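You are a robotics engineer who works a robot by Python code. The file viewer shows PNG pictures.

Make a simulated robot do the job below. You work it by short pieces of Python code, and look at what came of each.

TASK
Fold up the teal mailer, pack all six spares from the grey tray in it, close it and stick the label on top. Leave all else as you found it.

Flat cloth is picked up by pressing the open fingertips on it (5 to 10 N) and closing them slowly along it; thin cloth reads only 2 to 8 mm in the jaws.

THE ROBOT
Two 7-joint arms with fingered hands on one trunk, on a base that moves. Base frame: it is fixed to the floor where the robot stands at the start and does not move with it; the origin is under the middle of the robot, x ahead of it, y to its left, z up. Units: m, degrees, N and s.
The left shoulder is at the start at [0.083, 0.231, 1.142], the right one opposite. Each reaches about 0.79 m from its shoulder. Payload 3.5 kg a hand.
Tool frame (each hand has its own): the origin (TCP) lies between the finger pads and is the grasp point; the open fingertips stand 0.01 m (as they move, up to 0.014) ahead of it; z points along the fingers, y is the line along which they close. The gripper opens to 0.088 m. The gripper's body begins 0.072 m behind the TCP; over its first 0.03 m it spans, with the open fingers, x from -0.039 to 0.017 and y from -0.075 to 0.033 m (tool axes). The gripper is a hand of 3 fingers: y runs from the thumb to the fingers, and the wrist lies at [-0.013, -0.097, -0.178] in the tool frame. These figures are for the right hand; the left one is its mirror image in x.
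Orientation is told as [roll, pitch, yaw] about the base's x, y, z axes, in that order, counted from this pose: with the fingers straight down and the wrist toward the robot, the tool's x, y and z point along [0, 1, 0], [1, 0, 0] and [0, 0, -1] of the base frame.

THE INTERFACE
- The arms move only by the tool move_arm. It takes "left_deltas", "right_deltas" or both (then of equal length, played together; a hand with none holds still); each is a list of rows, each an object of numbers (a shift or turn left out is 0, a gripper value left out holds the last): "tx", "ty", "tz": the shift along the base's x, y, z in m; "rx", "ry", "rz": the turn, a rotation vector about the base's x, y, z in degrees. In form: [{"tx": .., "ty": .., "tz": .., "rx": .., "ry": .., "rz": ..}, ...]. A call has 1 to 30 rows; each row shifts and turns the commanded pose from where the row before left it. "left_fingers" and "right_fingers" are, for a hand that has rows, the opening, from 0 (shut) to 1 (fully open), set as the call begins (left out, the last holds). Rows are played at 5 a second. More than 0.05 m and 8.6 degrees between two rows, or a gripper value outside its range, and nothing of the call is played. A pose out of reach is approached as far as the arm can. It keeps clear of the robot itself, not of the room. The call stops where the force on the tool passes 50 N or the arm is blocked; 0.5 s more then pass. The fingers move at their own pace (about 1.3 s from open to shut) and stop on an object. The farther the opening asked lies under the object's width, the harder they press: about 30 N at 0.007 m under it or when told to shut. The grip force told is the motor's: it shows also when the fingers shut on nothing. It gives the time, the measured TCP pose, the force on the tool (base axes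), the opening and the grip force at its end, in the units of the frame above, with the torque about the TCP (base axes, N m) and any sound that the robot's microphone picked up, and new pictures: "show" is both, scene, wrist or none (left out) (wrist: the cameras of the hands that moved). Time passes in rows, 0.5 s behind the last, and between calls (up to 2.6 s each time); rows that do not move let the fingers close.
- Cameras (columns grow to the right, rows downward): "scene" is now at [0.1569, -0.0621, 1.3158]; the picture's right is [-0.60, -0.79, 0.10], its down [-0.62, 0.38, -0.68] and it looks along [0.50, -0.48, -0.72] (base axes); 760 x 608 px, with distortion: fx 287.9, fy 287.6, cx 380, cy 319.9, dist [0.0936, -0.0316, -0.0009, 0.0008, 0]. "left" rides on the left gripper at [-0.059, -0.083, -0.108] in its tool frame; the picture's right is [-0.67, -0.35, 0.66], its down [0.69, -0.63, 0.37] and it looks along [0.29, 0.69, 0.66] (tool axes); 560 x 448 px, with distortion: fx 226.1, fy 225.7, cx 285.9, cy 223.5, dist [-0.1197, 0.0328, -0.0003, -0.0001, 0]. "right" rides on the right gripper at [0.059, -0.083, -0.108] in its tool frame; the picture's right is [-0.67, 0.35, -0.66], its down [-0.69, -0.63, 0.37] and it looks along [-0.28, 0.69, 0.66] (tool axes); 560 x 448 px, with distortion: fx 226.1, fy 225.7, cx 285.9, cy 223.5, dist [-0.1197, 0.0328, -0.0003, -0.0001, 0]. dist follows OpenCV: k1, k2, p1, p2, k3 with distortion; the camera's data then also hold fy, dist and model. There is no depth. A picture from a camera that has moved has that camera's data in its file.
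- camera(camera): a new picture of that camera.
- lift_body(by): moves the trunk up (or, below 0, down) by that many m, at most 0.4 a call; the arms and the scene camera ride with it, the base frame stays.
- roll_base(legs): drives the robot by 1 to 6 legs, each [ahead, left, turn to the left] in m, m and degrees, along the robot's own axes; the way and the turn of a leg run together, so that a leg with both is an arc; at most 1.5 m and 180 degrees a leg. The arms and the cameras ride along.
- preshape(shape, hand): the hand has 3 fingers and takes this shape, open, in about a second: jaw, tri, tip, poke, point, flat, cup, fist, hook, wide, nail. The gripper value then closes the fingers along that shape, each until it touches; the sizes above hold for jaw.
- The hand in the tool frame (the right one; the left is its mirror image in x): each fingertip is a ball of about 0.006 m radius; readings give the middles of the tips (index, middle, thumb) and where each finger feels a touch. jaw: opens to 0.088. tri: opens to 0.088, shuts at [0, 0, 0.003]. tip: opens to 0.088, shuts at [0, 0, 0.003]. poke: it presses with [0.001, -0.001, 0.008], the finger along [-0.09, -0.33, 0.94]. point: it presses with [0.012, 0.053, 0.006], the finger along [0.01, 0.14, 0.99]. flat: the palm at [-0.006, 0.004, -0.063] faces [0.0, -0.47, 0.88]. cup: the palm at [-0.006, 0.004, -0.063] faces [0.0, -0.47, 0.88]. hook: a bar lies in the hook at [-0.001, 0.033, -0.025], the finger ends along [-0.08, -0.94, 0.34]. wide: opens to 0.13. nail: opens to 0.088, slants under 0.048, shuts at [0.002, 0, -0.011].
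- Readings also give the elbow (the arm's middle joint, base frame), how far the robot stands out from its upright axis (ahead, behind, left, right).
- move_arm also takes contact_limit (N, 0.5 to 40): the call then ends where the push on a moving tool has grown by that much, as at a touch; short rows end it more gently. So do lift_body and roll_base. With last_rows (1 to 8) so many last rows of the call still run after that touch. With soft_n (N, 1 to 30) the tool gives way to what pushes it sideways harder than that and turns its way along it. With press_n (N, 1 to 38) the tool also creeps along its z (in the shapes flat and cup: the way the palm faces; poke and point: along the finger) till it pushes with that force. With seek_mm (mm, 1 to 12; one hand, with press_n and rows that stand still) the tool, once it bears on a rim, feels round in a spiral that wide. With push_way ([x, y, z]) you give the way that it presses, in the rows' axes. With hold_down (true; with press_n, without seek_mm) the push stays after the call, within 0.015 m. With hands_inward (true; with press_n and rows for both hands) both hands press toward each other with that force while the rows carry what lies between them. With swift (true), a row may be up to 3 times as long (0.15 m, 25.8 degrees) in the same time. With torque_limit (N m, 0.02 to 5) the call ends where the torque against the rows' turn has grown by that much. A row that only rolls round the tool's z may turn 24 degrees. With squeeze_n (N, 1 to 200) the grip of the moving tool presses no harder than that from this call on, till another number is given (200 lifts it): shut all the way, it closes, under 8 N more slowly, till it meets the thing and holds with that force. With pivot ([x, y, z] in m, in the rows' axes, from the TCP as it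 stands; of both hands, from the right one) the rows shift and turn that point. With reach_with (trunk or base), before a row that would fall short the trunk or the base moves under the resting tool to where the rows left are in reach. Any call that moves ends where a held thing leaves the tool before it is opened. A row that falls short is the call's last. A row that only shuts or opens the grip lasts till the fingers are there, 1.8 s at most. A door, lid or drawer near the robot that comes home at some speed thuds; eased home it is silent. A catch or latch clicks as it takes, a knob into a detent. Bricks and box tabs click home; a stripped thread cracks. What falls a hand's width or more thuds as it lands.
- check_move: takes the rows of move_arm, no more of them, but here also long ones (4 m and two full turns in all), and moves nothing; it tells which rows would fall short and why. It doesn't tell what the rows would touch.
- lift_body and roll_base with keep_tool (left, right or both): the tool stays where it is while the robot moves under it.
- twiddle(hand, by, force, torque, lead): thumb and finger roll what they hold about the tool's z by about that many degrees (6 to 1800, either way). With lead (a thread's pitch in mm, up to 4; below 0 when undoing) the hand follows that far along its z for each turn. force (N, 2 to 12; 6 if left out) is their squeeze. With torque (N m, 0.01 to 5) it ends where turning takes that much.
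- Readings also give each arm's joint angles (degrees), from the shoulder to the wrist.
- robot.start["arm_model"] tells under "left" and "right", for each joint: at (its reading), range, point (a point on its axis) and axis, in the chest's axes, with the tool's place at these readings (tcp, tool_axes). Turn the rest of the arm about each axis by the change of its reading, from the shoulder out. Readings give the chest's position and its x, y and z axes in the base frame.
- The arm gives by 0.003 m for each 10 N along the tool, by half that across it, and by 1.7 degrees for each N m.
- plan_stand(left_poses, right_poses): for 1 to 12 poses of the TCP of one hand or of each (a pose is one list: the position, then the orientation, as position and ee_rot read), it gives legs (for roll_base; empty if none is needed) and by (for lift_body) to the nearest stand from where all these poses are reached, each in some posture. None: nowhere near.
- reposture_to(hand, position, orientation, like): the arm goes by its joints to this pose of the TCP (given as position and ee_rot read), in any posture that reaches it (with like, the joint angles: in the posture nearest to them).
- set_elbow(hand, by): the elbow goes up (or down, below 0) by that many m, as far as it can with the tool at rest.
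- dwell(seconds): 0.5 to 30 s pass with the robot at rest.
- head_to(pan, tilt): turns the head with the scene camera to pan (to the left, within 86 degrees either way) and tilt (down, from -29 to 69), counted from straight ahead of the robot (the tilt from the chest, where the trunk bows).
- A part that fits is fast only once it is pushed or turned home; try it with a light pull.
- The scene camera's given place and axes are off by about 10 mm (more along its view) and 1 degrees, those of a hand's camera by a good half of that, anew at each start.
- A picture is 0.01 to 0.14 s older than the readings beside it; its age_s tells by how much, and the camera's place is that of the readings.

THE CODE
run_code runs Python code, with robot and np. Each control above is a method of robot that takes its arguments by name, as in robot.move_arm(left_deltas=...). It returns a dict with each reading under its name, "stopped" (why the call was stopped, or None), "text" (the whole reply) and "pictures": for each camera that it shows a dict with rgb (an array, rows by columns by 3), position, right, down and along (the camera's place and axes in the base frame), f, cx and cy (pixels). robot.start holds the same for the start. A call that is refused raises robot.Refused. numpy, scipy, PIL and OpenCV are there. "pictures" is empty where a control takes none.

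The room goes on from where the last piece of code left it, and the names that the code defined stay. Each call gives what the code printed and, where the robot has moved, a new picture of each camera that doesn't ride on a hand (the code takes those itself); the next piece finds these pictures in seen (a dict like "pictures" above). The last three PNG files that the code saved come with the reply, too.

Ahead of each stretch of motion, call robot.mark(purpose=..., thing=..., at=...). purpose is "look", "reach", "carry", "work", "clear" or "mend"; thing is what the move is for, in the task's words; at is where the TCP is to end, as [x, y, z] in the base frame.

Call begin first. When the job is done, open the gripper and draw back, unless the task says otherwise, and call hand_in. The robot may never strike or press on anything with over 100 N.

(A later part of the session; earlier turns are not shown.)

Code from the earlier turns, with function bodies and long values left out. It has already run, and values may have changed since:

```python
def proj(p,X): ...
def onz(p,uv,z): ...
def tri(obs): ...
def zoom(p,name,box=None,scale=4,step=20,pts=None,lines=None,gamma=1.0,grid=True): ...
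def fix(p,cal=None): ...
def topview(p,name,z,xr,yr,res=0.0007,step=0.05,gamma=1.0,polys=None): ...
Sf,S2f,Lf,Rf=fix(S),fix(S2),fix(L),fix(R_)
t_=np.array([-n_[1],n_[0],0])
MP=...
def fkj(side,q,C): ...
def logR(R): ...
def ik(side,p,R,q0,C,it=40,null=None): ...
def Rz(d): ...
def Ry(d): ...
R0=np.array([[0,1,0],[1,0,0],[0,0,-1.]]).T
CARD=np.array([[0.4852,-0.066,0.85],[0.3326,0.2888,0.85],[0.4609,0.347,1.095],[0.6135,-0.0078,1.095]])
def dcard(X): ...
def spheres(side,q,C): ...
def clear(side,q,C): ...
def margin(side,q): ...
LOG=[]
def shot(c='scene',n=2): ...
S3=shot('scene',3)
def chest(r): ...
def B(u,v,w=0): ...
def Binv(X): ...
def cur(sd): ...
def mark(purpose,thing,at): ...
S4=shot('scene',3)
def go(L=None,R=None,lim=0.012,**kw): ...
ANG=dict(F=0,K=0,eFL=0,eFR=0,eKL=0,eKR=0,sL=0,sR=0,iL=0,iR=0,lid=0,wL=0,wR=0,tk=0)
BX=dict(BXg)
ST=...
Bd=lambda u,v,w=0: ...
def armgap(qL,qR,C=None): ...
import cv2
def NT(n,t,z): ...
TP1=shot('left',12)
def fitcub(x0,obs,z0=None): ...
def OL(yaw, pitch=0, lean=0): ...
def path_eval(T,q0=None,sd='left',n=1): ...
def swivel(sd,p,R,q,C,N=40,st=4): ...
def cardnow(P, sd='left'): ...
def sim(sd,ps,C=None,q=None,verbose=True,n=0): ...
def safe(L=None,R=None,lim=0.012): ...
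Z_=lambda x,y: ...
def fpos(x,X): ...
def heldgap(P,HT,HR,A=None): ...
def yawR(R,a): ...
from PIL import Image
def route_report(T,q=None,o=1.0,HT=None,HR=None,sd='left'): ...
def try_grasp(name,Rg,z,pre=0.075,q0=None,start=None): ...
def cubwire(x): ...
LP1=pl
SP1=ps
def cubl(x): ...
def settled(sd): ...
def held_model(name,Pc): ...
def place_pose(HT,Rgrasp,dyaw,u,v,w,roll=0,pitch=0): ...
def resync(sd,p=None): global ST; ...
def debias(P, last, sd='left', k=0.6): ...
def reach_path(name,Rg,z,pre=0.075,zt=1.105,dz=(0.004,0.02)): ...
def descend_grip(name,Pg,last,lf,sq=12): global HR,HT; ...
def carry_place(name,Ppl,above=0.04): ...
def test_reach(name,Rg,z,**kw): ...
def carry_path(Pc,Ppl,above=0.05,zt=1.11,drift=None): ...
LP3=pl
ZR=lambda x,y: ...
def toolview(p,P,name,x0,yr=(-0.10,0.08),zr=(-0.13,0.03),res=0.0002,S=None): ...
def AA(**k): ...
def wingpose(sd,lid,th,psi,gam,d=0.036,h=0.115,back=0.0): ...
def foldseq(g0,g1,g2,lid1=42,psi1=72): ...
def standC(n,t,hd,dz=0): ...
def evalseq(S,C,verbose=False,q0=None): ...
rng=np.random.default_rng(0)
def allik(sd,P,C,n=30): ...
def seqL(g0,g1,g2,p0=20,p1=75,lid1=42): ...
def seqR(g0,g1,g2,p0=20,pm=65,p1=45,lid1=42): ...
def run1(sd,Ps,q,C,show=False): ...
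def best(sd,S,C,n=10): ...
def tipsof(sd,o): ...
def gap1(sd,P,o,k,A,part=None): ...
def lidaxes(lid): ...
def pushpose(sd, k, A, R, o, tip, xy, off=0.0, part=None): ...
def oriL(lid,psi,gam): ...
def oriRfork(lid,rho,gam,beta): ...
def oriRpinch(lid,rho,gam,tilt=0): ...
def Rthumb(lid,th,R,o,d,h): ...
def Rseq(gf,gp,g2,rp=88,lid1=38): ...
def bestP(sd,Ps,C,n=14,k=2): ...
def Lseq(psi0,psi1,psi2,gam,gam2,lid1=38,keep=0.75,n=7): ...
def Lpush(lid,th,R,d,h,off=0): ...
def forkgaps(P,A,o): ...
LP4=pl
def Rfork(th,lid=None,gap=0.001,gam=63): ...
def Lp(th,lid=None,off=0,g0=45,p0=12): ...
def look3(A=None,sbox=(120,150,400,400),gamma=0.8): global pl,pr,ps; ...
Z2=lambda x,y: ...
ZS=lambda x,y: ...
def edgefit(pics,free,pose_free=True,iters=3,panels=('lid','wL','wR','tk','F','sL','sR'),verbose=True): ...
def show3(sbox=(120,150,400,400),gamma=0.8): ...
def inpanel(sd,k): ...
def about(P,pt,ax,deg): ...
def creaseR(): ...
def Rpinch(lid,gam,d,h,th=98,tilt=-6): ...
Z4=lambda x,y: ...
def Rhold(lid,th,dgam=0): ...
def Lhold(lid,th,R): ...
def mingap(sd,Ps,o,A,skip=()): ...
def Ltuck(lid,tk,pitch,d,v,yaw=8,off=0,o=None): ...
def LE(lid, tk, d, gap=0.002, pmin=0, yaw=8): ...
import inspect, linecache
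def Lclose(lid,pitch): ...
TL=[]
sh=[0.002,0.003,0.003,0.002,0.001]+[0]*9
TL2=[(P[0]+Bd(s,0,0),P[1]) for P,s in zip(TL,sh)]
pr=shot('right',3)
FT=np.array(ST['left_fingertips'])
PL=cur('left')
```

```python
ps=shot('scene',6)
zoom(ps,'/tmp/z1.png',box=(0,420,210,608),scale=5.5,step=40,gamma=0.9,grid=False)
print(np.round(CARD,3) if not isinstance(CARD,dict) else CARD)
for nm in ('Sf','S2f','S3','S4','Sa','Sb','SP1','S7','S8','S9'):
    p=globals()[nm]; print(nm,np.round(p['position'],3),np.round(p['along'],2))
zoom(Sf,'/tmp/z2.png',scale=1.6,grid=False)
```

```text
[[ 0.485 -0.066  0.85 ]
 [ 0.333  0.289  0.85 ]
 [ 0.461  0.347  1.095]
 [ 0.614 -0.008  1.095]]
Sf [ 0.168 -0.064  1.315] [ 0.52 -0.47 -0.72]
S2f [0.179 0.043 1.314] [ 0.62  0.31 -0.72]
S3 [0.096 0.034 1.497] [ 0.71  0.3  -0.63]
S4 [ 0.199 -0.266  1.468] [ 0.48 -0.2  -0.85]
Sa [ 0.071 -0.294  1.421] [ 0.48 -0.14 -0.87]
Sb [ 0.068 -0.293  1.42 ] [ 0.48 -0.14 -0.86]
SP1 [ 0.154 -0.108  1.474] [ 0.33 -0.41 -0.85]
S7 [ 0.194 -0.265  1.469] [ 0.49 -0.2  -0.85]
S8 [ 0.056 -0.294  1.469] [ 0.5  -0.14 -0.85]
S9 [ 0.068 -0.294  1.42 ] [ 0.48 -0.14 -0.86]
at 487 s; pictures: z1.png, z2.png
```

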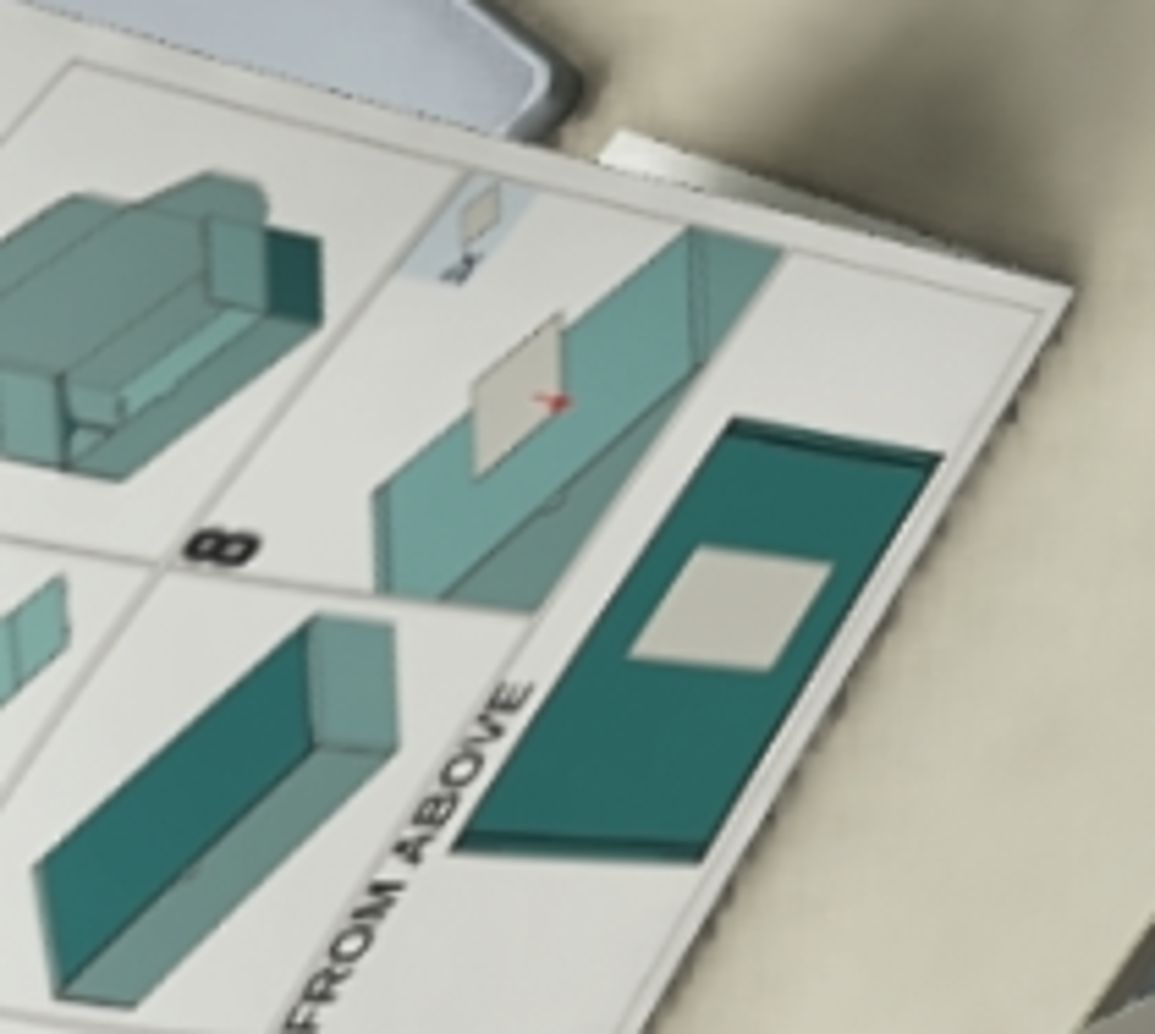

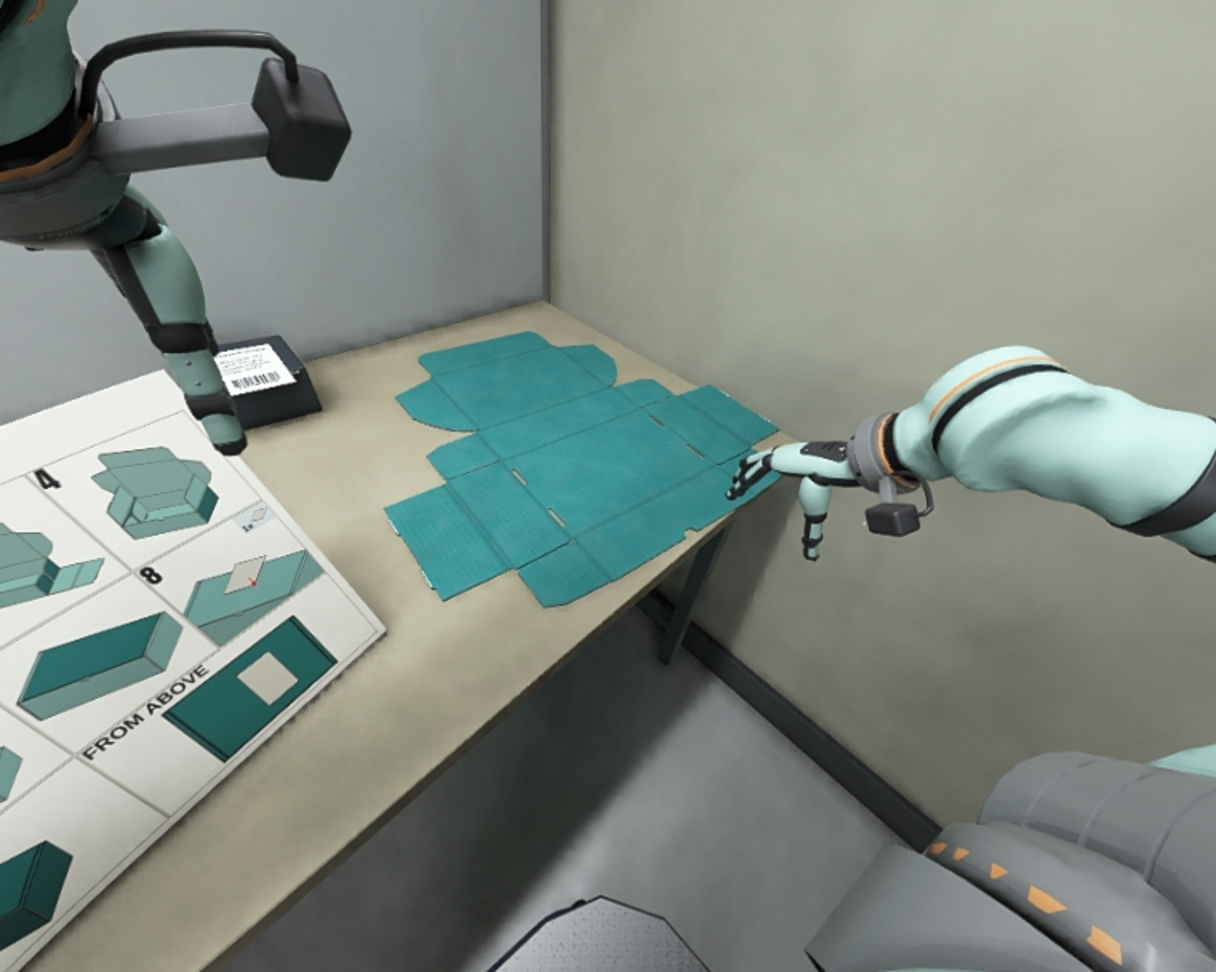

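```python
Z=lambda x,y:np.array([x/5.5-0.5,y/5.5-0.5+420])
def und(p,uv):
    q=fix(p); X=onz(q,uv,0.0); d=np.atleast_2d(X)[0]-q['position']; return np.array([d@q['right']/(d@q['along']),d@q['down']/(d@q['along'])])
box4=[Z(452,850),Z(735,417),Z(944,455),Z(700,862)]   # top-left, top-right, bottom-right, bottom-left on the card
lab4=[Z(627,657),Z(697,546),Z(834,563),Z(771,670)]
Hm=cv2.getPerspectiveTransform(np.float32([und(ps,u) for u in box4]),np.float32([[0.095,0.145],[0.095,-0.145],[-0.095,-0.145],[-0.095,0.145]]))
L4_=cv2.perspectiveTransform(np.float32([[und(ps,u) for u in lab4]]),Hm)[0]; print(L4_.round(4),L4_.mean(0).round(4))
for nm in ('S2f','S3','S4','SP1','TP1','TP2','LP2','Sa'):
    p=globals()[nm]; print(nm,proj(fix(p),np.array([[0.93,-0.055,0.922]])).round(0).tolist())
def crop(p,sc=7,r=38):
    u=proj(fix(p),np.array([[0.93,-0.055,0.915]]))[0].round().astype(int); b=(u[0]-r,u[1]-r,u[0]+r,u[1]+r); zoom(p,'/tmp/c.png',box=b,scale=sc,step=10,gamma=0.8); return Image.open('/tmp/c.png').copy()
ims=[crop(globals()[nm]) for nm in ('S2f','S3','S4','SP1')]
W_=Image.new('RGB',(1064,1064))
for i,im in enumerate(ims): W_.paste(im,((i%2)*532,(i//2)*532))
W_.save('/tmp/z1.png')
```

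```text
[[ 0.0584  0.0181]
 [ 0.0598 -0.0576]
 [-0.0571 -0.0587]
 [-0.0592  0.0172]] [ 0.0005 -0.0203]
S2f [[562.0, 233.0]]
S3 [[514.0, 317.0]]
S4 [[206.0, 237.0]]
SP1 [[114.0, 281.0]]
TP1 [[299.0, 219.0]]
TP2 [[636.0, -106.0]]
LP2 [[35.0, 522.0]]
Sa [[218.0, 169.0]]
at 487 s; pictures: c.png, z1.png
```

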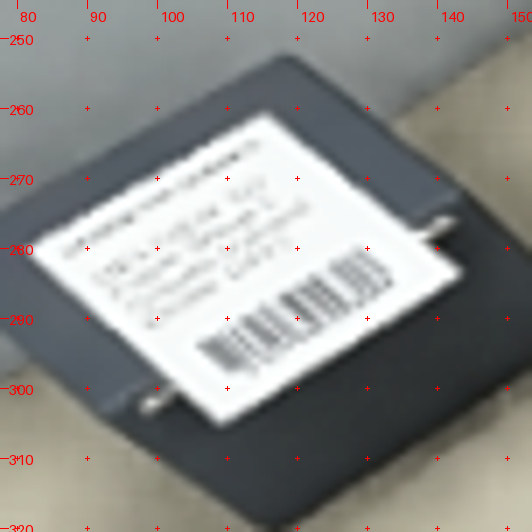

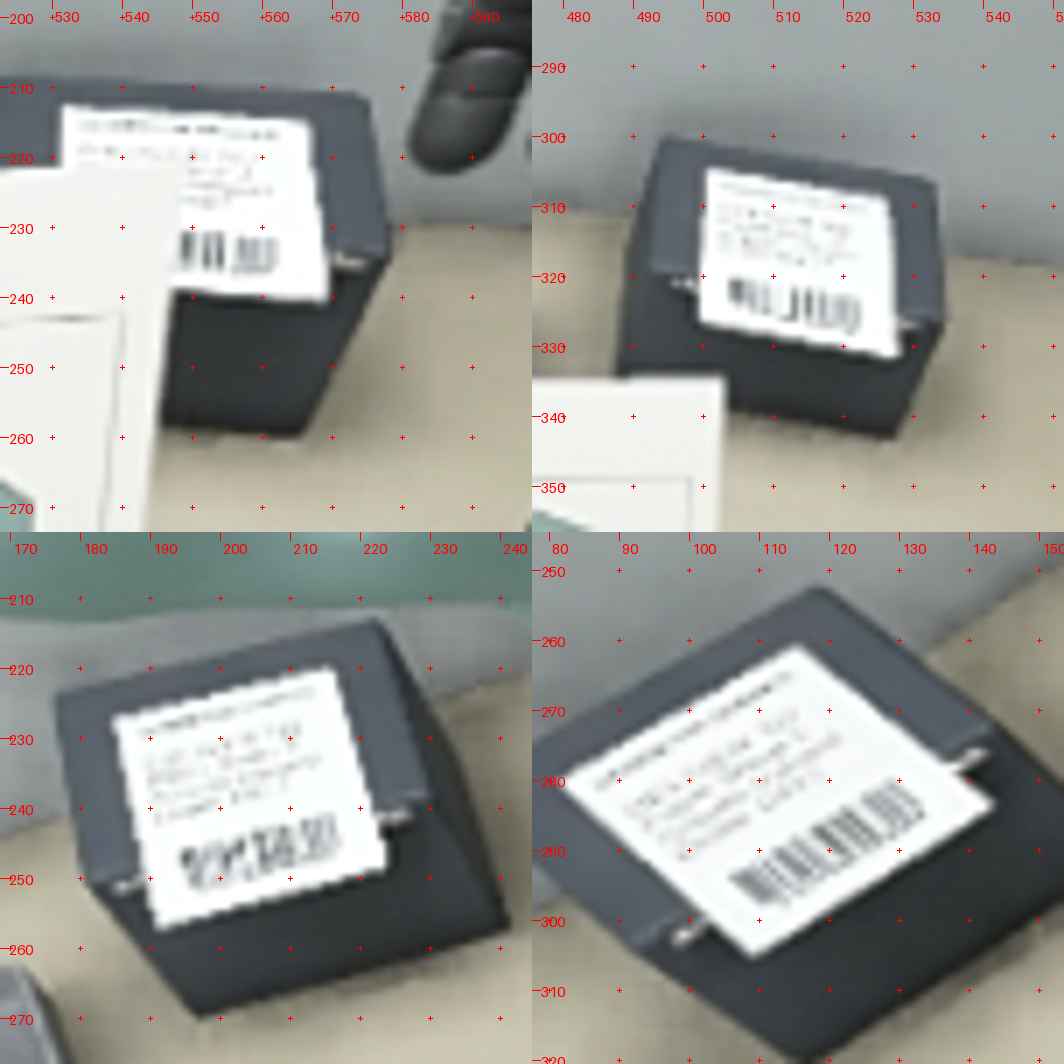

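```python
def org(p): 
    u=proj(fix(p),np.array([[0.93,-0.055,0.915]]))[0].round().astype(int); return u-38
cz=lambda p,x,y:org(p)+np.array([(x%532)/7-0.5,(y%532)/7-0.5])
OB={'FR':[(LP1,(362.6,33.1)),(S2f,cz(S2f,331,301)),(S3,cz(S3,902,357)),(S4,cz(S4,388,869)),(SP1,cz(SP1,996,804))],
'BR':[(LP1,(281.7,89.1)),(S2f,cz(S2f,309,121)),(S3,cz(S3,888,197)),(S4,cz(S4,333,665)),(SP1,cz(SP1,797,645))],
'BL':[(LP1,(266.4,144.6)),(LP4,(157.2,331.7)),(S2f,cz(S2f,62,104)),(S3,cz(S3,707,168)),(S4,cz(S4,112,717)),(SP1,cz(SP1,559,777))],
'FL':[(LP1,(347.3,110.0)),(LP4,(218.3,381.0)),(S3,cz(S3,698,323)),(S4,cz(S4,158,930)),(SP1,cz(SP1,752,958))]}
LB={}
for k,v in OB.items():
    o=tri([(fix(p),np.array(u,float)) for p,u in v]); LB[k]=o[0]; print(k,o[0].round(4),o[1])
for k,v in {'dFR':[(LP1,(337,39.5)),(S2f,cz(S2f,388,250)),(S3,cz(S3,942,315)),(S4,cz(S4,431,797)),(SP1,cz(SP1,992,728))],'dFL':[(LP1,(311.5,145.5)),(LP4,(188,380.5)),(S4,cz(S4,87,885)),(SP1,cz(SP1,634,947))],'barL':[(LP1,(323,134)),(LP4,(198,378.5)),(S4,cz(S4,118,891)),(SP1,cz(SP1,680,944))],'botR':[(LP1,(377.5,84.5)),(S2f,cz(S2f,300,438)),(S3,cz(S3,896,438)),(S4,cz(S4,511,926))]}.items():
    o=tri([(fix(p),np.array(u,float)) for p,u in v]); LB[k]=o[0]; print(k,o[0].round(4),o[1])
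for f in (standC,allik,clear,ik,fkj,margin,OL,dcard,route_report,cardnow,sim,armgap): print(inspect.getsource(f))
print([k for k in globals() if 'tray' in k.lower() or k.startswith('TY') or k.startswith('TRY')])
```

```text
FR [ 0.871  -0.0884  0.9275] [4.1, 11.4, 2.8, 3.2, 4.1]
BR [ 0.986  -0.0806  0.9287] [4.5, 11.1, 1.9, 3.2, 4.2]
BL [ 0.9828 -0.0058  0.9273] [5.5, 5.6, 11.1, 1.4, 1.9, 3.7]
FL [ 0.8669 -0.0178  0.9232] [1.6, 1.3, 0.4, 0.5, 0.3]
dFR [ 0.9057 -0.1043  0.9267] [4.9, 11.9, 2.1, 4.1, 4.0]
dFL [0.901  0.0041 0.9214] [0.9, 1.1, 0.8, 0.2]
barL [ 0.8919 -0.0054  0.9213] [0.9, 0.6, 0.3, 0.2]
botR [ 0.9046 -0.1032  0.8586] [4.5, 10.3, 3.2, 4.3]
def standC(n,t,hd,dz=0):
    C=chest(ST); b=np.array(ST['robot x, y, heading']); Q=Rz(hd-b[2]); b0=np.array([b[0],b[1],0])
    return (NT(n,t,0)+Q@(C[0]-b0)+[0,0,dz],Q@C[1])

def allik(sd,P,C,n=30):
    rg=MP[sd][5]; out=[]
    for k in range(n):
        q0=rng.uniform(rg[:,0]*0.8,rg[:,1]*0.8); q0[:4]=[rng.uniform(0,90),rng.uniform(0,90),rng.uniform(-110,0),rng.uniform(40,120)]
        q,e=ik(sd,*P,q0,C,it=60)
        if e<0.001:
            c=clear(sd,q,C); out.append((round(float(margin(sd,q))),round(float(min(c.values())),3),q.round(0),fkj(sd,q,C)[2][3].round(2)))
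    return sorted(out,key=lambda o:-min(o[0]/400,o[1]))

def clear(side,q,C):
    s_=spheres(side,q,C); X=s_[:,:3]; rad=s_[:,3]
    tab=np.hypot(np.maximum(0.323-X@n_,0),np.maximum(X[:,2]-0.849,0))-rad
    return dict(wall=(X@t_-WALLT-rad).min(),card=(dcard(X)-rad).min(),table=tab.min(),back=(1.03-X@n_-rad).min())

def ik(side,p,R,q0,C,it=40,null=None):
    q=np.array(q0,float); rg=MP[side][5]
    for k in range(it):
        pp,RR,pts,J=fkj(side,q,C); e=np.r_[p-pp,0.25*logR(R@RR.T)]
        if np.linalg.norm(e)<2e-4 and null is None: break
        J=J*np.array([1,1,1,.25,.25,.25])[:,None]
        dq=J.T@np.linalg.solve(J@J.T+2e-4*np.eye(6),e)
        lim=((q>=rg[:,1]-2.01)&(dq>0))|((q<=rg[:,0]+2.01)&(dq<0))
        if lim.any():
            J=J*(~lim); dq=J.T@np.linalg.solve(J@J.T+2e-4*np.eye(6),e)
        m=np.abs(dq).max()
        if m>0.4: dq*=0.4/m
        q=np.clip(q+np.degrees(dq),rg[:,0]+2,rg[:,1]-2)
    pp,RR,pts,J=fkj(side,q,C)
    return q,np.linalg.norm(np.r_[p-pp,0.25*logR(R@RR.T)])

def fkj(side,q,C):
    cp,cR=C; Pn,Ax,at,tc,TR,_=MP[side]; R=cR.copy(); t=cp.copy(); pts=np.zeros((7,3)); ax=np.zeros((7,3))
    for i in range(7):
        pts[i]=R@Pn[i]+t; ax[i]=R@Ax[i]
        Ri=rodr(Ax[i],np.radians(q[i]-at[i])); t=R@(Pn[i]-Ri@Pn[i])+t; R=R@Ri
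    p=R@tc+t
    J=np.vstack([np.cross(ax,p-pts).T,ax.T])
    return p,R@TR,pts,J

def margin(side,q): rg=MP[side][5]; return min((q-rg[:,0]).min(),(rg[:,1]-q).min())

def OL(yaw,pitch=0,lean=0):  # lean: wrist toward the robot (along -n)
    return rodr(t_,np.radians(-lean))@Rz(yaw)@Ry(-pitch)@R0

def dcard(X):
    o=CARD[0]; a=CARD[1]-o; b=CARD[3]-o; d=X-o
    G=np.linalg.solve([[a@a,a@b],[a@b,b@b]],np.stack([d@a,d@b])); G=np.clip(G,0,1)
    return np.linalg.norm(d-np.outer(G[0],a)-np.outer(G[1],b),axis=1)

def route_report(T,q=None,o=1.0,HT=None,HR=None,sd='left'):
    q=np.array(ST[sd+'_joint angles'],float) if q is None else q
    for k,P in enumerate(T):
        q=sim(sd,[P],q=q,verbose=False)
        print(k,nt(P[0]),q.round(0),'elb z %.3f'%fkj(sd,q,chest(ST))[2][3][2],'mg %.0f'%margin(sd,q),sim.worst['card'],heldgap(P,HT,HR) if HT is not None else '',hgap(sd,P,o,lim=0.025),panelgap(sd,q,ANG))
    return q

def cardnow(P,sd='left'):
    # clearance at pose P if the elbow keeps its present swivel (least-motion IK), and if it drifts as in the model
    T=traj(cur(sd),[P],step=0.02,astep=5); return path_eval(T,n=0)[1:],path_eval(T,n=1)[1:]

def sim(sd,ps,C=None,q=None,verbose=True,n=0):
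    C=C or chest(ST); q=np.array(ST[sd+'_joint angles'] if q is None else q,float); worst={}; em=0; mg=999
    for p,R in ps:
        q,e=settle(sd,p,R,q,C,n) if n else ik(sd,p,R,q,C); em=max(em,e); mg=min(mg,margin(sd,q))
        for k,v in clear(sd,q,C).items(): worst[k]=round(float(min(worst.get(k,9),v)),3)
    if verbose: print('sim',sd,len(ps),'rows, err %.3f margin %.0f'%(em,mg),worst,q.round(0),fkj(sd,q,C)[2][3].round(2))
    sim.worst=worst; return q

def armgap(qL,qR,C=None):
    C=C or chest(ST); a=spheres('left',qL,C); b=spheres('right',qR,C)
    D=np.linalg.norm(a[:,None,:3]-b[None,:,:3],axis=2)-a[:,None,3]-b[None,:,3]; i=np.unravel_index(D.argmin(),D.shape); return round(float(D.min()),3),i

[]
at 487 s; pictures: none, as the robot has not moved
```

```python
for k,v in OB.items():
    o=tri([(fix(p),np.array(u,float)) for p,u in v if p is not S2f]); LB[k]=o[0]; print(k,o[0].round(4),o[1])
for k,v in {'dFR':[(LP1,(337,39.5)),(S3,cz(S3,942,315)),(S4,cz(S4,431,797)),(SP1,cz(SP1,992,728))],'botR':[(LP1,(377.5,84.5)),(S3,cz(S3,896,438)),(S4,cz(S4,511,926))]}.items():
    o=tri([(fix(p),np.array(u,float)) for p,u in v]); LB[k]=o[0]; print(k,o[0].round(4),o[1])
topview(S4,'/tmp/z1.png',0.86,(0.3,1.05),(-0.6,0.3),res=0.001)
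topview(TP1,'/tmp/z2.png',0.86,(0.3,1.05),(-0.6,0.3),res=0.001)
print(MP['left'][5].T,MP['right'][5].T)
C=chest(ST); print(fkj('left',ST['left_joint angles'],C)[2].round(3),fkj('right',ST['right_joint angles'],C)[2].round(3))
seenC={}
for r in LOG:
    k=tuple(np.round(r['trunk travel left (down, up)'],2)) 
    if k not in seenC:
        b=r['robot x, y, heading']; Q=Rz(b[2]); c=chest(r); seenC[k]=1; print(k,(Q.T@(c[0]-[b[0],b[1],0])).round(3),np.degrees(logR(Q.T@c[1])).round(1))
```

```text
FR [ 0.8709 -0.0948  0.9245] [1.2, 0.3, 0.7, 0.4]
BR [ 0.9864 -0.0871  0.9257] [0.3, 0.4, 0.2, 0.4]
BL [ 0.9819 -0.011   0.9255] [0.9, 1.1, 0.5, 0.7, 0.5]
FL [ 0.8669 -0.0178  0.9232] [1.6, 1.3, 0.4, 0.5, 0.3]
dFR [ 0.9058 -0.111   0.9235] [0.7, 0.6, 0.9, 0.1]
botR [ 0.9067 -0.1125  0.8525] [0.7, 0.1, 0.2]
[[ -66.  -23. -147.    2. -164. -164. -172.]
 [ 170.  147.  147.  144.  164.  164.  172.]] [[ -66.  -23. -147.    2. -164. -164. -172.]
 [ 170.  147.  147.  144.  164.  164.  172.]]
[[ 0.227 -0.037  1.293]
 [ 0.278  0.005  1.305]
 [ 0.367  0.001  1.291]
 [ 0.572 -0.034  1.243]
 [ 0.545 -0.116  1.2  ]
 [ 0.439 -0.263  1.133]
 [ 0.462 -0.281  1.086]] [[ 0.036 -0.325  1.293]
 [ 0.001 -0.383  1.293]
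 [-0.037 -0.449  1.245]
 [-0.109 -0.597  1.11 ]
 [-0.043 -0.549  1.06 ]
 [ 0.095 -0.422  1.008]
 [ 0.15  -0.426  1.005]]
(np.float64(-0.36), np.float64(0.1)) [-0.02  -0.002  1.284] [0.1 1.5 0. ]
(np.float64(-0.36), np.float64(0.09)) [-0.019 -0.001  1.286] [0.  1.4 0.1]
(np.float64(-0.32), np.float64(0.14)) [-0.007 -0.001  1.241] [0.1 3.2 0.1]
(np.float64(-0.31), np.float64(0.14)) [-0.009 -0.004  1.239] [0.1 3.2 0.2]
(np.float64(-0.37), np.float64(0.09)) [-0.021  0.001  1.292] [-0.1  1.4 -0.3]
at 487 s; pictures: z1.png, z2.png
```

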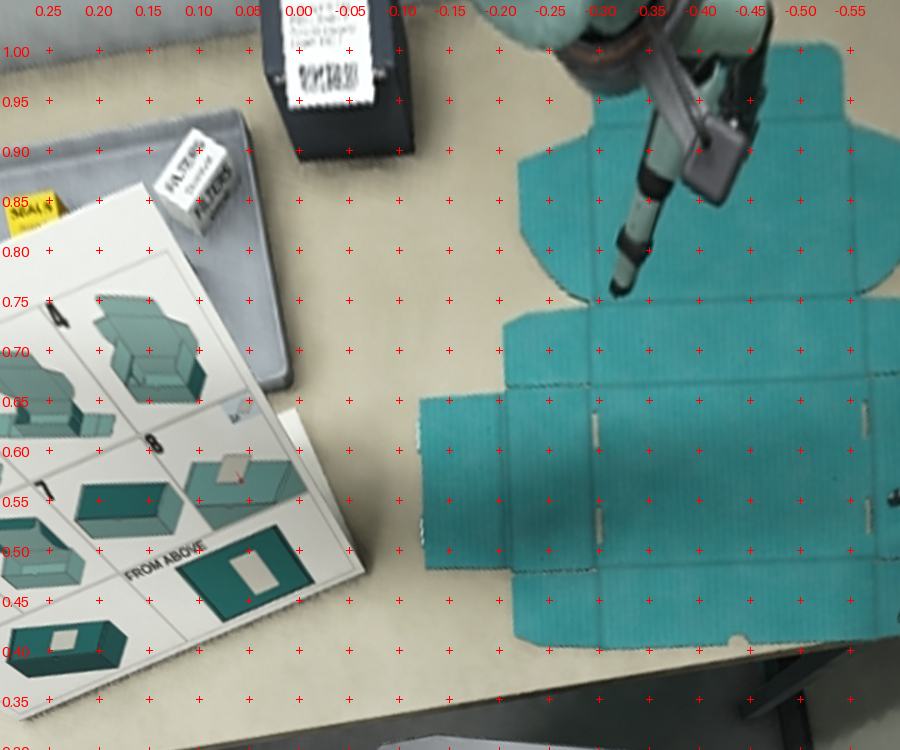

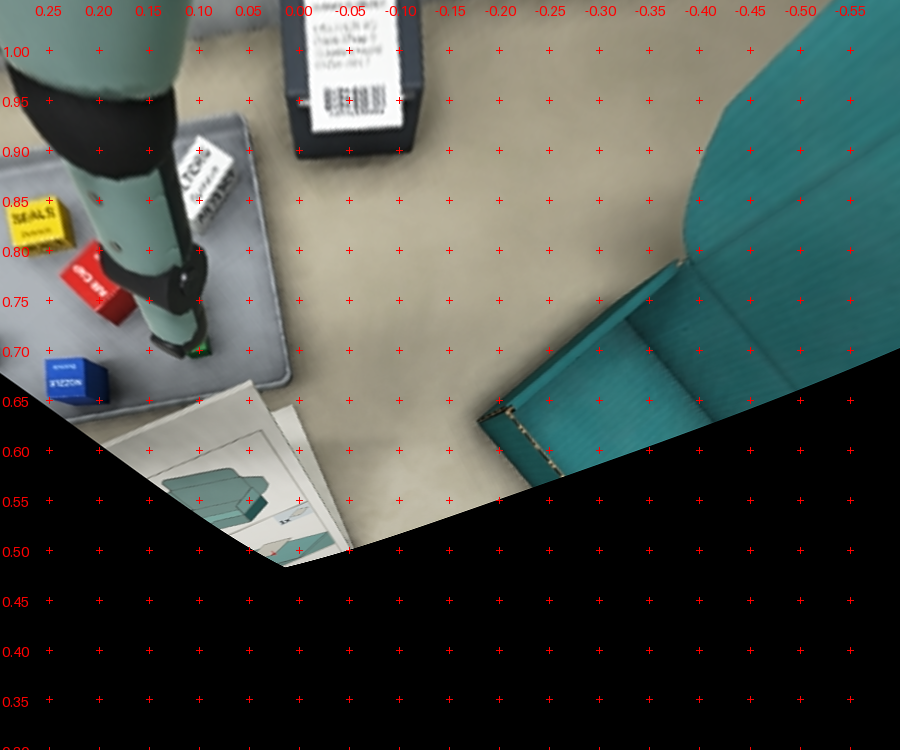

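```python
LYAW=3.6; LF=np.array([0.869,-0.0563,0.924]); LX=Rz(LYAW)[:,0]; LY=Rz(LYAW)[:,1]; LLEN=0.116; LWID=0.076
c0=chest(robot.start); print(c0[0],np.degrees(logR(c0[1])))
HZ=np.array([c0[0][2],1.24,1.292,1.378]); HX=np.array([c0[0][0],-0.008,-0.021,-0.03]); HT=np.array([np.degrees(logR(c0[1]))[1],3.2,1.4,0.0])
def standH(n,t,hd,z):
    Q=Rz(hd); return (NT(n,t,0)+Q@np.array([np.interp(z,HZ,HX),0,z]),Q@Ry(np.interp(z,HZ,HT)))
def dbox(X,c,yaw,half,top):
    Y=(X-c)@Rz(yaw); d=np.c_[np.maximum(np.abs(Y[:,0])-half[0],0),np.maximum(np.abs(Y[:,1])-half[1],0),np.maximum(X[:,2]-top,0)]; return np.linalg.norm(d,axis=1)
DISPC=np.array([0.9035,-0.054,0])+0.052*LX; TRAYC=np.array([0.80,0.03,0])+0.2*t_
def clear2(sd,q,C,hand=True):
    s=spheres(sd,q,C); s=s if hand else s[:11]; X=s[:,:3]; r=s[:,3]; c=clear(sd,q,C)
    c['box']=(dbox(X,BX['c'],BX['psi'],(0.096,0.146),0.938)-r).min(); c['tray']=(dbox(X,TRAYC,9.8,(0.145,0.2),0.872)-r).min()
    ch=(X[5:]-C[0])@C[1]; c['torso']=(np.hypot(np.maximum(ch[:,0]-0.03,0),np.maximum(np.abs(ch[:,1])-0.06,0))-0.11-r[5:]).min()
    return c
def best(sd,P,C,n=10,skip=()):
    rg=MP[sd][5]; b=None
    for k in range(n):
        q0=np.array([rng.uniform(0,110),rng.uniform(-10,90),rng.uniform(-120,30),rng.uniform(20,120),rng.uniform(-100,100),rng.uniform(-120,60),rng.uniform(-120,150)])
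        q,e=ik(sd,*P,q0,C,it=45)
        if e<0.001:
            c={k:v for k,v in clear2(sd,q,C).items() if k not in skip}; s=min(min(c.values()),margin(sd,q)/250)
            if b is None or s>b[0]: b=(round(float(s),3),min(c,key=c.get),round(margin(sd,q)),q.round(0),fkj(sd,q,C)[2][3].round(2))
    return b
def Ppick(psi,p): return (LF+0.012*LX,Rz(LYAW+psi)@Ry(-p)@R0)
def Pplace(psi,sig):
    Q=Rz(BX['psi'])@Ry(sig); return (B(0.058,-0.02,0.086)-0.104*Q[:,0],Q@Rz(psi)@Ry(-90)@R0)
import time; t0=time.time()
for z in (1.292,1.37):
  C=standH(0.091,-0.19,-33.4,z)
  for psi in (-60,-45,-30,-15):
    for p in (40,50,58): print(z,psi,p,best('left',Ppick(psi,p),C))
    print('    place',best('left',Pplace(psi,25),C))
print(time.time()-t0)
```

```text
[ 0.024  -0.002   1.1212] [0.0922 9.9625 0.0086]
1.292 -60 40 None
1.292 -60 50 None
1.292 -60 58 None
    place (-0.028, 'box', 36, array([  4.,  13., -10.,  80., -62.,  67.,  68.]), array([0.34, 0.05, 1.  ]))
1.292 -45 40 (0.011, 'card', 15, array([  60.,   58., -132.,   47.,   89.,   60.,   10.]), array([0.56, 0.08, 1.22]))
1.292 -45 50 (-0.036, 'card', 36, array([ 26.,  27.,  38.,  38., 121., -57., -93.]), array([0.47, 0.05, 1.07]))
1.292 -45 58 (-0.044, 'card', 17, array([  32.,   31.,   39.,   19.,  140.,  -68., -109.]), array([0.5 , 0.05, 1.1 ]))
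    place (-0.002, 'box', 51, array([ 13.,  41., -50.,  93.,  24.,  43.,   9.]), array([0.43, 0.12, 1.06]))
1.292 -30 40 (0.005, 'card', 4, array([  59.,   64., -117.,   62.,  -40.,  -52., -168.]), array([0.56, 0.1 , 1.23]))
1.292 -30 50 (-0.017, 'card', 16, array([  60.,   56., -131.,   56.,  -27.,  -72., -155.]), array([0.56, 0.07, 1.21]))
1.292 -30 58 (-0.026, 'card', 22, array([  53.,   52., -125.,   48.,  107.,   80.,  -17.]), array([0.55, 0.07, 1.18]))
    place (0.019, 'box', 40, array([ -7.,  17., -22., 101., -26.,  24.,  40.]), array([0.3 , 0.09, 1.  ]))
1.292 -15 40 (-0.008, 'card', 4, array([  55.,   64., -105.,   69.,  -15.,  -57.,  168.]), array([0.56, 0.1 , 1.22]))
1.292 -15 50 (-0.031, 'card', 33, array([ 20.,  10.,  38.,  63., -82.,  13.,  72.]), array([0.41, 0.  , 1.02]))
1.292 -15 58 (-0.035, 'card', 32, array([ 22.,   9.,  42.,  56., -50.,  25.,  30.]), array([ 0.41, -0.01,  1.02]))
    place (0.022, 'box', 37, array([-10.,  14., -26., 105.,  22.,  16., -16.]), array([0.27, 0.09, 1.  ]))
1.37 -60 40 None
1.37 -60 50 None
1.37 -60 58 None
    place (-0.027, 'box', 5, array([ 11.,   6.,  -3.,  53., 159., -87., -81.]), array([0.35, 0.  , 1.08]))
1.37 -45 40 None
1.37 -45 50 None
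1.37 -45 58 None
    place (-0.002, 'box', 61, array([ 31.,  38., -85.,  70.,  40.,  75., -10.]), array([0.48, 0.06, 1.16]))
1.37 -30 40 (-0.024, 'card', 2, array([  50.,   39., -145.,   26.,  -27.,  -55., -142.]), array([0.53, 0.03, 1.21]))
1.37 -30 50 None
1.37 -30 58 None
    place (0.019, 'box', 33, array([ -5.,  10., -18.,  79., -33.,  43.,  31.]), array([0.29, 0.06, 1.07]))
1.37 -15 40 (-0.03, 'card', 5, array([ 36.,  46., -75.,  41., -44., -42., 167.]), array([0.51, 0.08, 1.2 ]))
1.37 -15 50 (-0.032, 'card', 22, array([ 30.,  18.,  42.,  24., -36.,  36.,   8.]), array([0.46, 0.  , 1.14]))
1.37 -15 58 None
    place (0.022, 'box', 8, array([ 24.,  36., -81.,  86., -71., -75., 164.]), array([0.45, 0.07, 1.14]))
3.8155603408813477
at 487 s; pictures: none, as the robot has not moved
```

```python
t0=time.time(); RES=[]
for sd,ts,hds,psis in (('right',(0.0,-0.1,-0.19,-0.3),(0,15,30,45),(0,15,30,45)),('left',(-0.3,-0.42,-0.5),(-45,-30,-15,0),(-15,0,15,30))):
  for t in ts:
    for hd in hds:
      for z in (1.29,1.2,1.12):
        C=standH(0.091,t,hd,z)
        for psi in psis:
            P=Ppick(psi,52); S=fkj(sd,[30,30,-40,60,0,0,0],C)[2][1]
            if np.linalg.norm(P[0]+P[1]@np.array([0,-0.097,-0.178])-S)>0.63: continue
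            b=best(sd,P,C,n=5)
            if b and b[0]>0.02: RES.append((b[0],sd,t,hd,z,psi,b))
print(time.time()-t0,len(RES))
for sd in ('right','left'):
    for r_ in sorted([r for r in RES if r[1]==sd],key=lambda r:-r[0])[:22]:
        C=standH(0.091,*r_[2:5]); pb=best(sd,Pplace(r_[5],25),C,n=8,skip=('box',))
        print(r_[1:6],r_[6],'| place',pb)
```

```text
15.927210330963135 36
('right', 0.0, 45, 1.29, 0) (0.032, 'tray', 23, array([ 18.,  56., -43.,  63., -34., -61., 149.]), array([ 0.51, -0.24,  1.12])) | place (0.014, 'torso', 19, array([-47.,  -2.,  15., 119., -74., -76., 134.]), array([ 0.11, -0.27,  1.07]))
('right', 0.0, 45, 1.2, 0) (0.032, 'tray', 12, array([ 36.,  82., -73.,  89.,  -5., -79., 160.]), array([ 0.56, -0.25,  1.16])) | place (0.024, 'table', 6, array([ -58.,   32.,    2.,  138.,  -32., -120.,  149.]), array([ 0.19, -0.4 ,  1.08]))
('right', -0.1, 15, 1.12, 0) (0.032, 'tray', 23, array([  93.,   38., -108.,   71.,   17.,  -76.,  149.]), array([ 0.55, -0.28,  1.11])) | place None
('right', -0.1, 45, 1.2, 0) (0.032, 'tray', 10, array([ 58.,  72., -93.,  88.,  10., -92., 162.]), array([ 0.61, -0.27,  1.16])) | place (0.009, 'torso', 2, array([ -43.,   24.,  -13.,  142.,  -44., -129.,  135.]), array([ 0.22, -0.45,  1.  ]))
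('right', -0.19, 45, 1.12, 0) (0.032, 'tray', 9, array([  87.,   72., -109.,   99.,   30., -103.,  163.]), array([ 0.65, -0.3 ,  1.14])) | place None
('right', -0.3, 45, 1.2, 0) (0.032, 'tray', 16, array([  73.,   42., -100.,   64.,   27.,  -96.,  156.]), array([ 0.62, -0.3 ,  1.13])) | place (-0.002, 'torso', 5, array([  -7.,   10.,  -38.,  126.,  -45., -159.,  130.]), array([ 0.33, -0.48,  0.9 ]))
('right', -0.1, 30, 1.29, 0) (0.031, 'box', 27, array([ 46.,  24., -50.,  32., -48., -53., 145.]), array([ 0.48, -0.22,  1.11])) | place (0.03, 'table', 8, array([ -15.,   38.,  -38.,  117.,  -12., -156.,  163.]), array([ 0.27, -0.46,  1.05]))
('right', -0.1, 45, 1.2, 45) (0.031, 'box', 15, array([  73.,   75., -132.,   71.,  -48.,  -73., -149.]), array([ 0.61, -0.27,  1.2 ])) | place (0.024, 'table', 6, array([ -60.,   59.,  -23.,  134.,  -46., -131., -166.]), array([ 0.31, -0.53,  1.15]))
('right', -0.3, 30, 1.2, 0) (0.031, 'box', 16, array([  82.,    7., -131.,   26.,   43.,  -69.,  152.]), array([ 0.52, -0.27,  1.11])) | place (-0.022, 'torso', 25, array([  -0.,    2.,  -43.,  116.,  -61., -138.,  116.]), array([ 0.28, -0.47,  0.9 ]))
('right', -0.1, 30, 1.2, 0) (0.03, 'box', 27, array([ 61.,  50., -82.,  72.,  -1., -78., 145.]), array([ 0.56, -0.29,  1.1 ])) | place (0.028, 'torso', 7, array([-29.,  10., -13., 137., -68., -96., 109.]), array([ 0.14, -0.38,  0.94]))
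('right', -0.1, 45, 1.29, 15) (0.029, 'box', 9, array([ 36.,  58., -74.,  62., -31., -63., 163.]), array([ 0.56, -0.29,  1.16])) | place (0.065, 'torso', 20, array([ -46.,   21.,  -14.,  121.,  -59., -109.,  152.]), array([ 0.19, -0.45,  1.09]))
('right', 0.0, 30, 1.29, 0) (0.027, 'box', 39, array([ 32.,  23.,  -5.,  41.,  71.,  30., -56.]), array([ 0.43, -0.17,  1.07])) | place (0.072, 'table', 28, array([-34.,  22.,  -5., 116., -58., -95., 132.]), array([ 0.13, -0.35,  1.05]))
('right', 0.0, 45, 1.12, 15) (0.027, 'box', 9, array([ 17., 100., -48., 100., -22., -60., 163.]), array([ 0.55, -0.29,  1.15])) | place None
('right', -0.3, 45, 1.2, 45) (0.027, 'box', 15, array([  83.,   53., -132.,   68.,  119.,   65.,  -23.]), array([ 0.64, -0.34,  1.19])) | place (-0.021, 'torso', 9, array([ -31.,   25.,  -40.,  135.,  -77., -107.,  141.]), array([ 0.29, -0.61,  0.97]))
('right', -0.3, 45, 1.12, 0) (0.026, 'box', 24, array([  76.,   56.,  -86.,   84.,   28., -106.,  148.]), array([ 0.66, -0.34,  1.08])) | place (-0.027, 'torso', 4, array([  -6.,    0.,  -37.,  140.,  -81., -127.,   93.]), array([ 0.3 , -0.44,  0.82]))
('right', 0.0, 30, 1.12, 45) (0.023, 'box', 10, array([  93.,   75., -137.,   70.,  -66.,  -64., -138.]), array([ 0.56, -0.26,  1.16])) | place (0.014, 'torso', 4, array([-45.,  -3.,  43., 140.,  21.,  12.,  30.]), array([ 0.04, -0.27,  0.93]))
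('right', 0.0, 45, 1.29, 15) (0.023, 'box', 6, array([ 16.,  60., -45.,  60., -58., -48., 166.]), array([ 0.51, -0.25,  1.14])) | place (0.041, 'table', 10, array([-56.,  26.,  -2., 117., -57., -98., 161.]), array([ 0.16, -0.39,  1.13]))
('right', 0.0, 45, 1.2, 15) (0.022, 'box', 5, array([  79.,   78., -142.,   85.,   -9.,  -83., -162.]), array([ 0.59, -0.18,  1.22])) | place (0.013, 'torso', 3, array([-63.,   6.,  16., 136., -69., -68., 142.]), array([ 0.09, -0.32,  1.07]))
('right', -0.1, 15, 1.12, 15) (0.022, 'box', 14, array([  95.,   43., -115.,   73.,   -3.,  -60.,  158.]), array([ 0.55, -0.31,  1.13])) | place None
('right', 0.0, 45, 1.12, 30) (0.021, 'box', 45, array([ 24., 102., -60.,  92., 100.,  53., -20.]), array([ 0.55, -0.28,  1.16])) | place None
('right', -0.19, 45, 1.12, 15) (0.021, 'box', 26, array([ 63.,  81., -81., 101.,   2., -79., 146.]), array([ 0.63, -0.37,  1.11])) | place None
('left', -0.5, -45, 1.12, 15) (0.05, 'table', 28, array([ -30.,  119.,  -52.,  100.,    9.,  -90., -144.]), array([ 0.61, -0.19,  1.22])) | place None
('left', -0.5, -45, 1.29, 15) (0.049, 'table', 25, array([  31.,   80., -122.,   69.,   14.,  -91., -147.]), array([ 0.61, -0.17,  1.23])) | place (0.03, 'table', 7, array([ -38.,   65.,  -56.,  121.,  -71., -116.,  165.]), array([ 0.44, -0.04,  1.18]))
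('left', -0.42, -45, 1.2, 15) (0.044, 'card', 12, array([  53.,   99., -124.,   97.,   14.,  -97., -160.]), array([ 0.61, -0.09,  1.23])) | place None
('left', -0.5, -45, 1.12, 0) (0.044, 'table', 11, array([-55., 118., -37.,  91., 118.,  96.,  -6.]), array([ 0.62, -0.18,  1.21])) | place None
('left', -0.5, -45, 1.2, 30) (0.039, 'box', 13, array([  57.,   98., -134.,   91.,   28.,  -95., -157.]), array([ 0.63, -0.18,  1.23])) | place (0.015, 'torso', 4, array([ -53.,   61.,  -42.,  140.,  -76., -115.,  146.]), array([ 0.39, -0.04,  1.13]))
('left', -0.5, -45, 1.12, 30) (0.039, 'box', 14, array([ -52.,  127.,  -29.,  102.,   34.,  -89., -149.]), array([ 0.64, -0.23,  1.23])) | place None
('left', -0.5, -15, 1.29, 15) (0.039, 'card', 31, array([  50.,   54., -106.,   47.,  133.,   66.,  -37.]), array([ 0.5 , -0.11,  1.18])) | place (0.067, 'table', 24, array([-34.,  36., -21., 120.,  26.,  36., -33.]), array([ 0.14, -0.06,  1.08]))
('left', -0.42, -15, 1.29, 30) (0.033, 'box', 24, array([ 42.,  39., -63.,  43., -13., -74., 148.]), array([ 0.48, -0.09,  1.12])) | place (0.02, 'torso', 26, array([  32.,   47., -102.,  118.,  -34., -128.,  144.]), array([ 0.43, -0.03,  1.1 ]))
('left', -0.3, -15, 1.29, 15) (0.032, 'box', 17, array([ 51.,  -6.,  80.,  41., -48.,  28., -17.]), array([ 0.44, -0.15,  1.09])) | place (0.04, 'torso', 34, array([ 29.,  36., -87., 110., -50., -92., 130.]), array([0.4 , 0.05, 1.07]))
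('left', -0.5, -15, 1.29, 30) (0.032, 'box', 33, array([ 41.,  48., -72.,  44., 131.,  70., -63.]), array([ 0.49, -0.12,  1.14])) | place (0.056, 'table', 22, array([  11.,   61.,  -85.,  122.,  -58., -107.,  141.]), array([ 0.36, -0.02,  1.12]))
('left', -0.5, -45, 1.29, 0) (0.029, 'card', 49, array([  9.,  81., -95.,  61., 115.,  85., -14.]), array([ 0.58, -0.13,  1.22])) | place (0.015, 'torso', 4, array([-62.,   2.,  14., 117., -31.,  59.,  19.]), array([ 0.15, -0.15,  1.13]))
('left', -0.5, -45, 1.29, 30) (0.027, 'box', 7, array([-16.,  69., -28.,  70.,  -6., -82., 165.]), array([ 0.53, -0.1 ,  1.17])) | place (0.047, 'torso', 12, array([-54.,  38., -30., 121., -93., -91., 148.]), array([ 0.29, -0.05,  1.15]))
('left', -0.5, -45, 1.2, 0) (0.025, 'card', 24, array([ -14.,   99.,  -65.,   82.,  -19.,  -85., -148.]), array([ 0.58, -0.12,  1.22])) | place (0.034, 'table', 9, array([-46.,  87., -54., 135.,  21., 124., -87.]), array([ 0.51, -0.06,  1.2 ]))
('left', -0.5, -15, 1.2, 30) (0.023, 'card', 19, array([ 48.,  70., -76.,  77.,   6., -83., 153.]), array([ 0.5 , -0.06,  1.13])) | place (0.013, 'torso', 3, array([-40.,  31., -21., 141.,  53.,  33., -75.]), array([ 0.11, -0.08,  1.  ]))
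('left', -0.5, -45, 1.12, -15) (0.021, 'card', 25, array([ -41.,  110.,  -50.,   80.,  -25.,  -97., -121.]), array([ 0.6 , -0.15,  1.19])) | place (0.011, 'table', 3, array([  13.,  110., -126.,  141.,  -64., -156., -148.]), array([ 0.6 , -0.15,  1.19]))
at 487 s; pictures: none, as the robot has not moved
```

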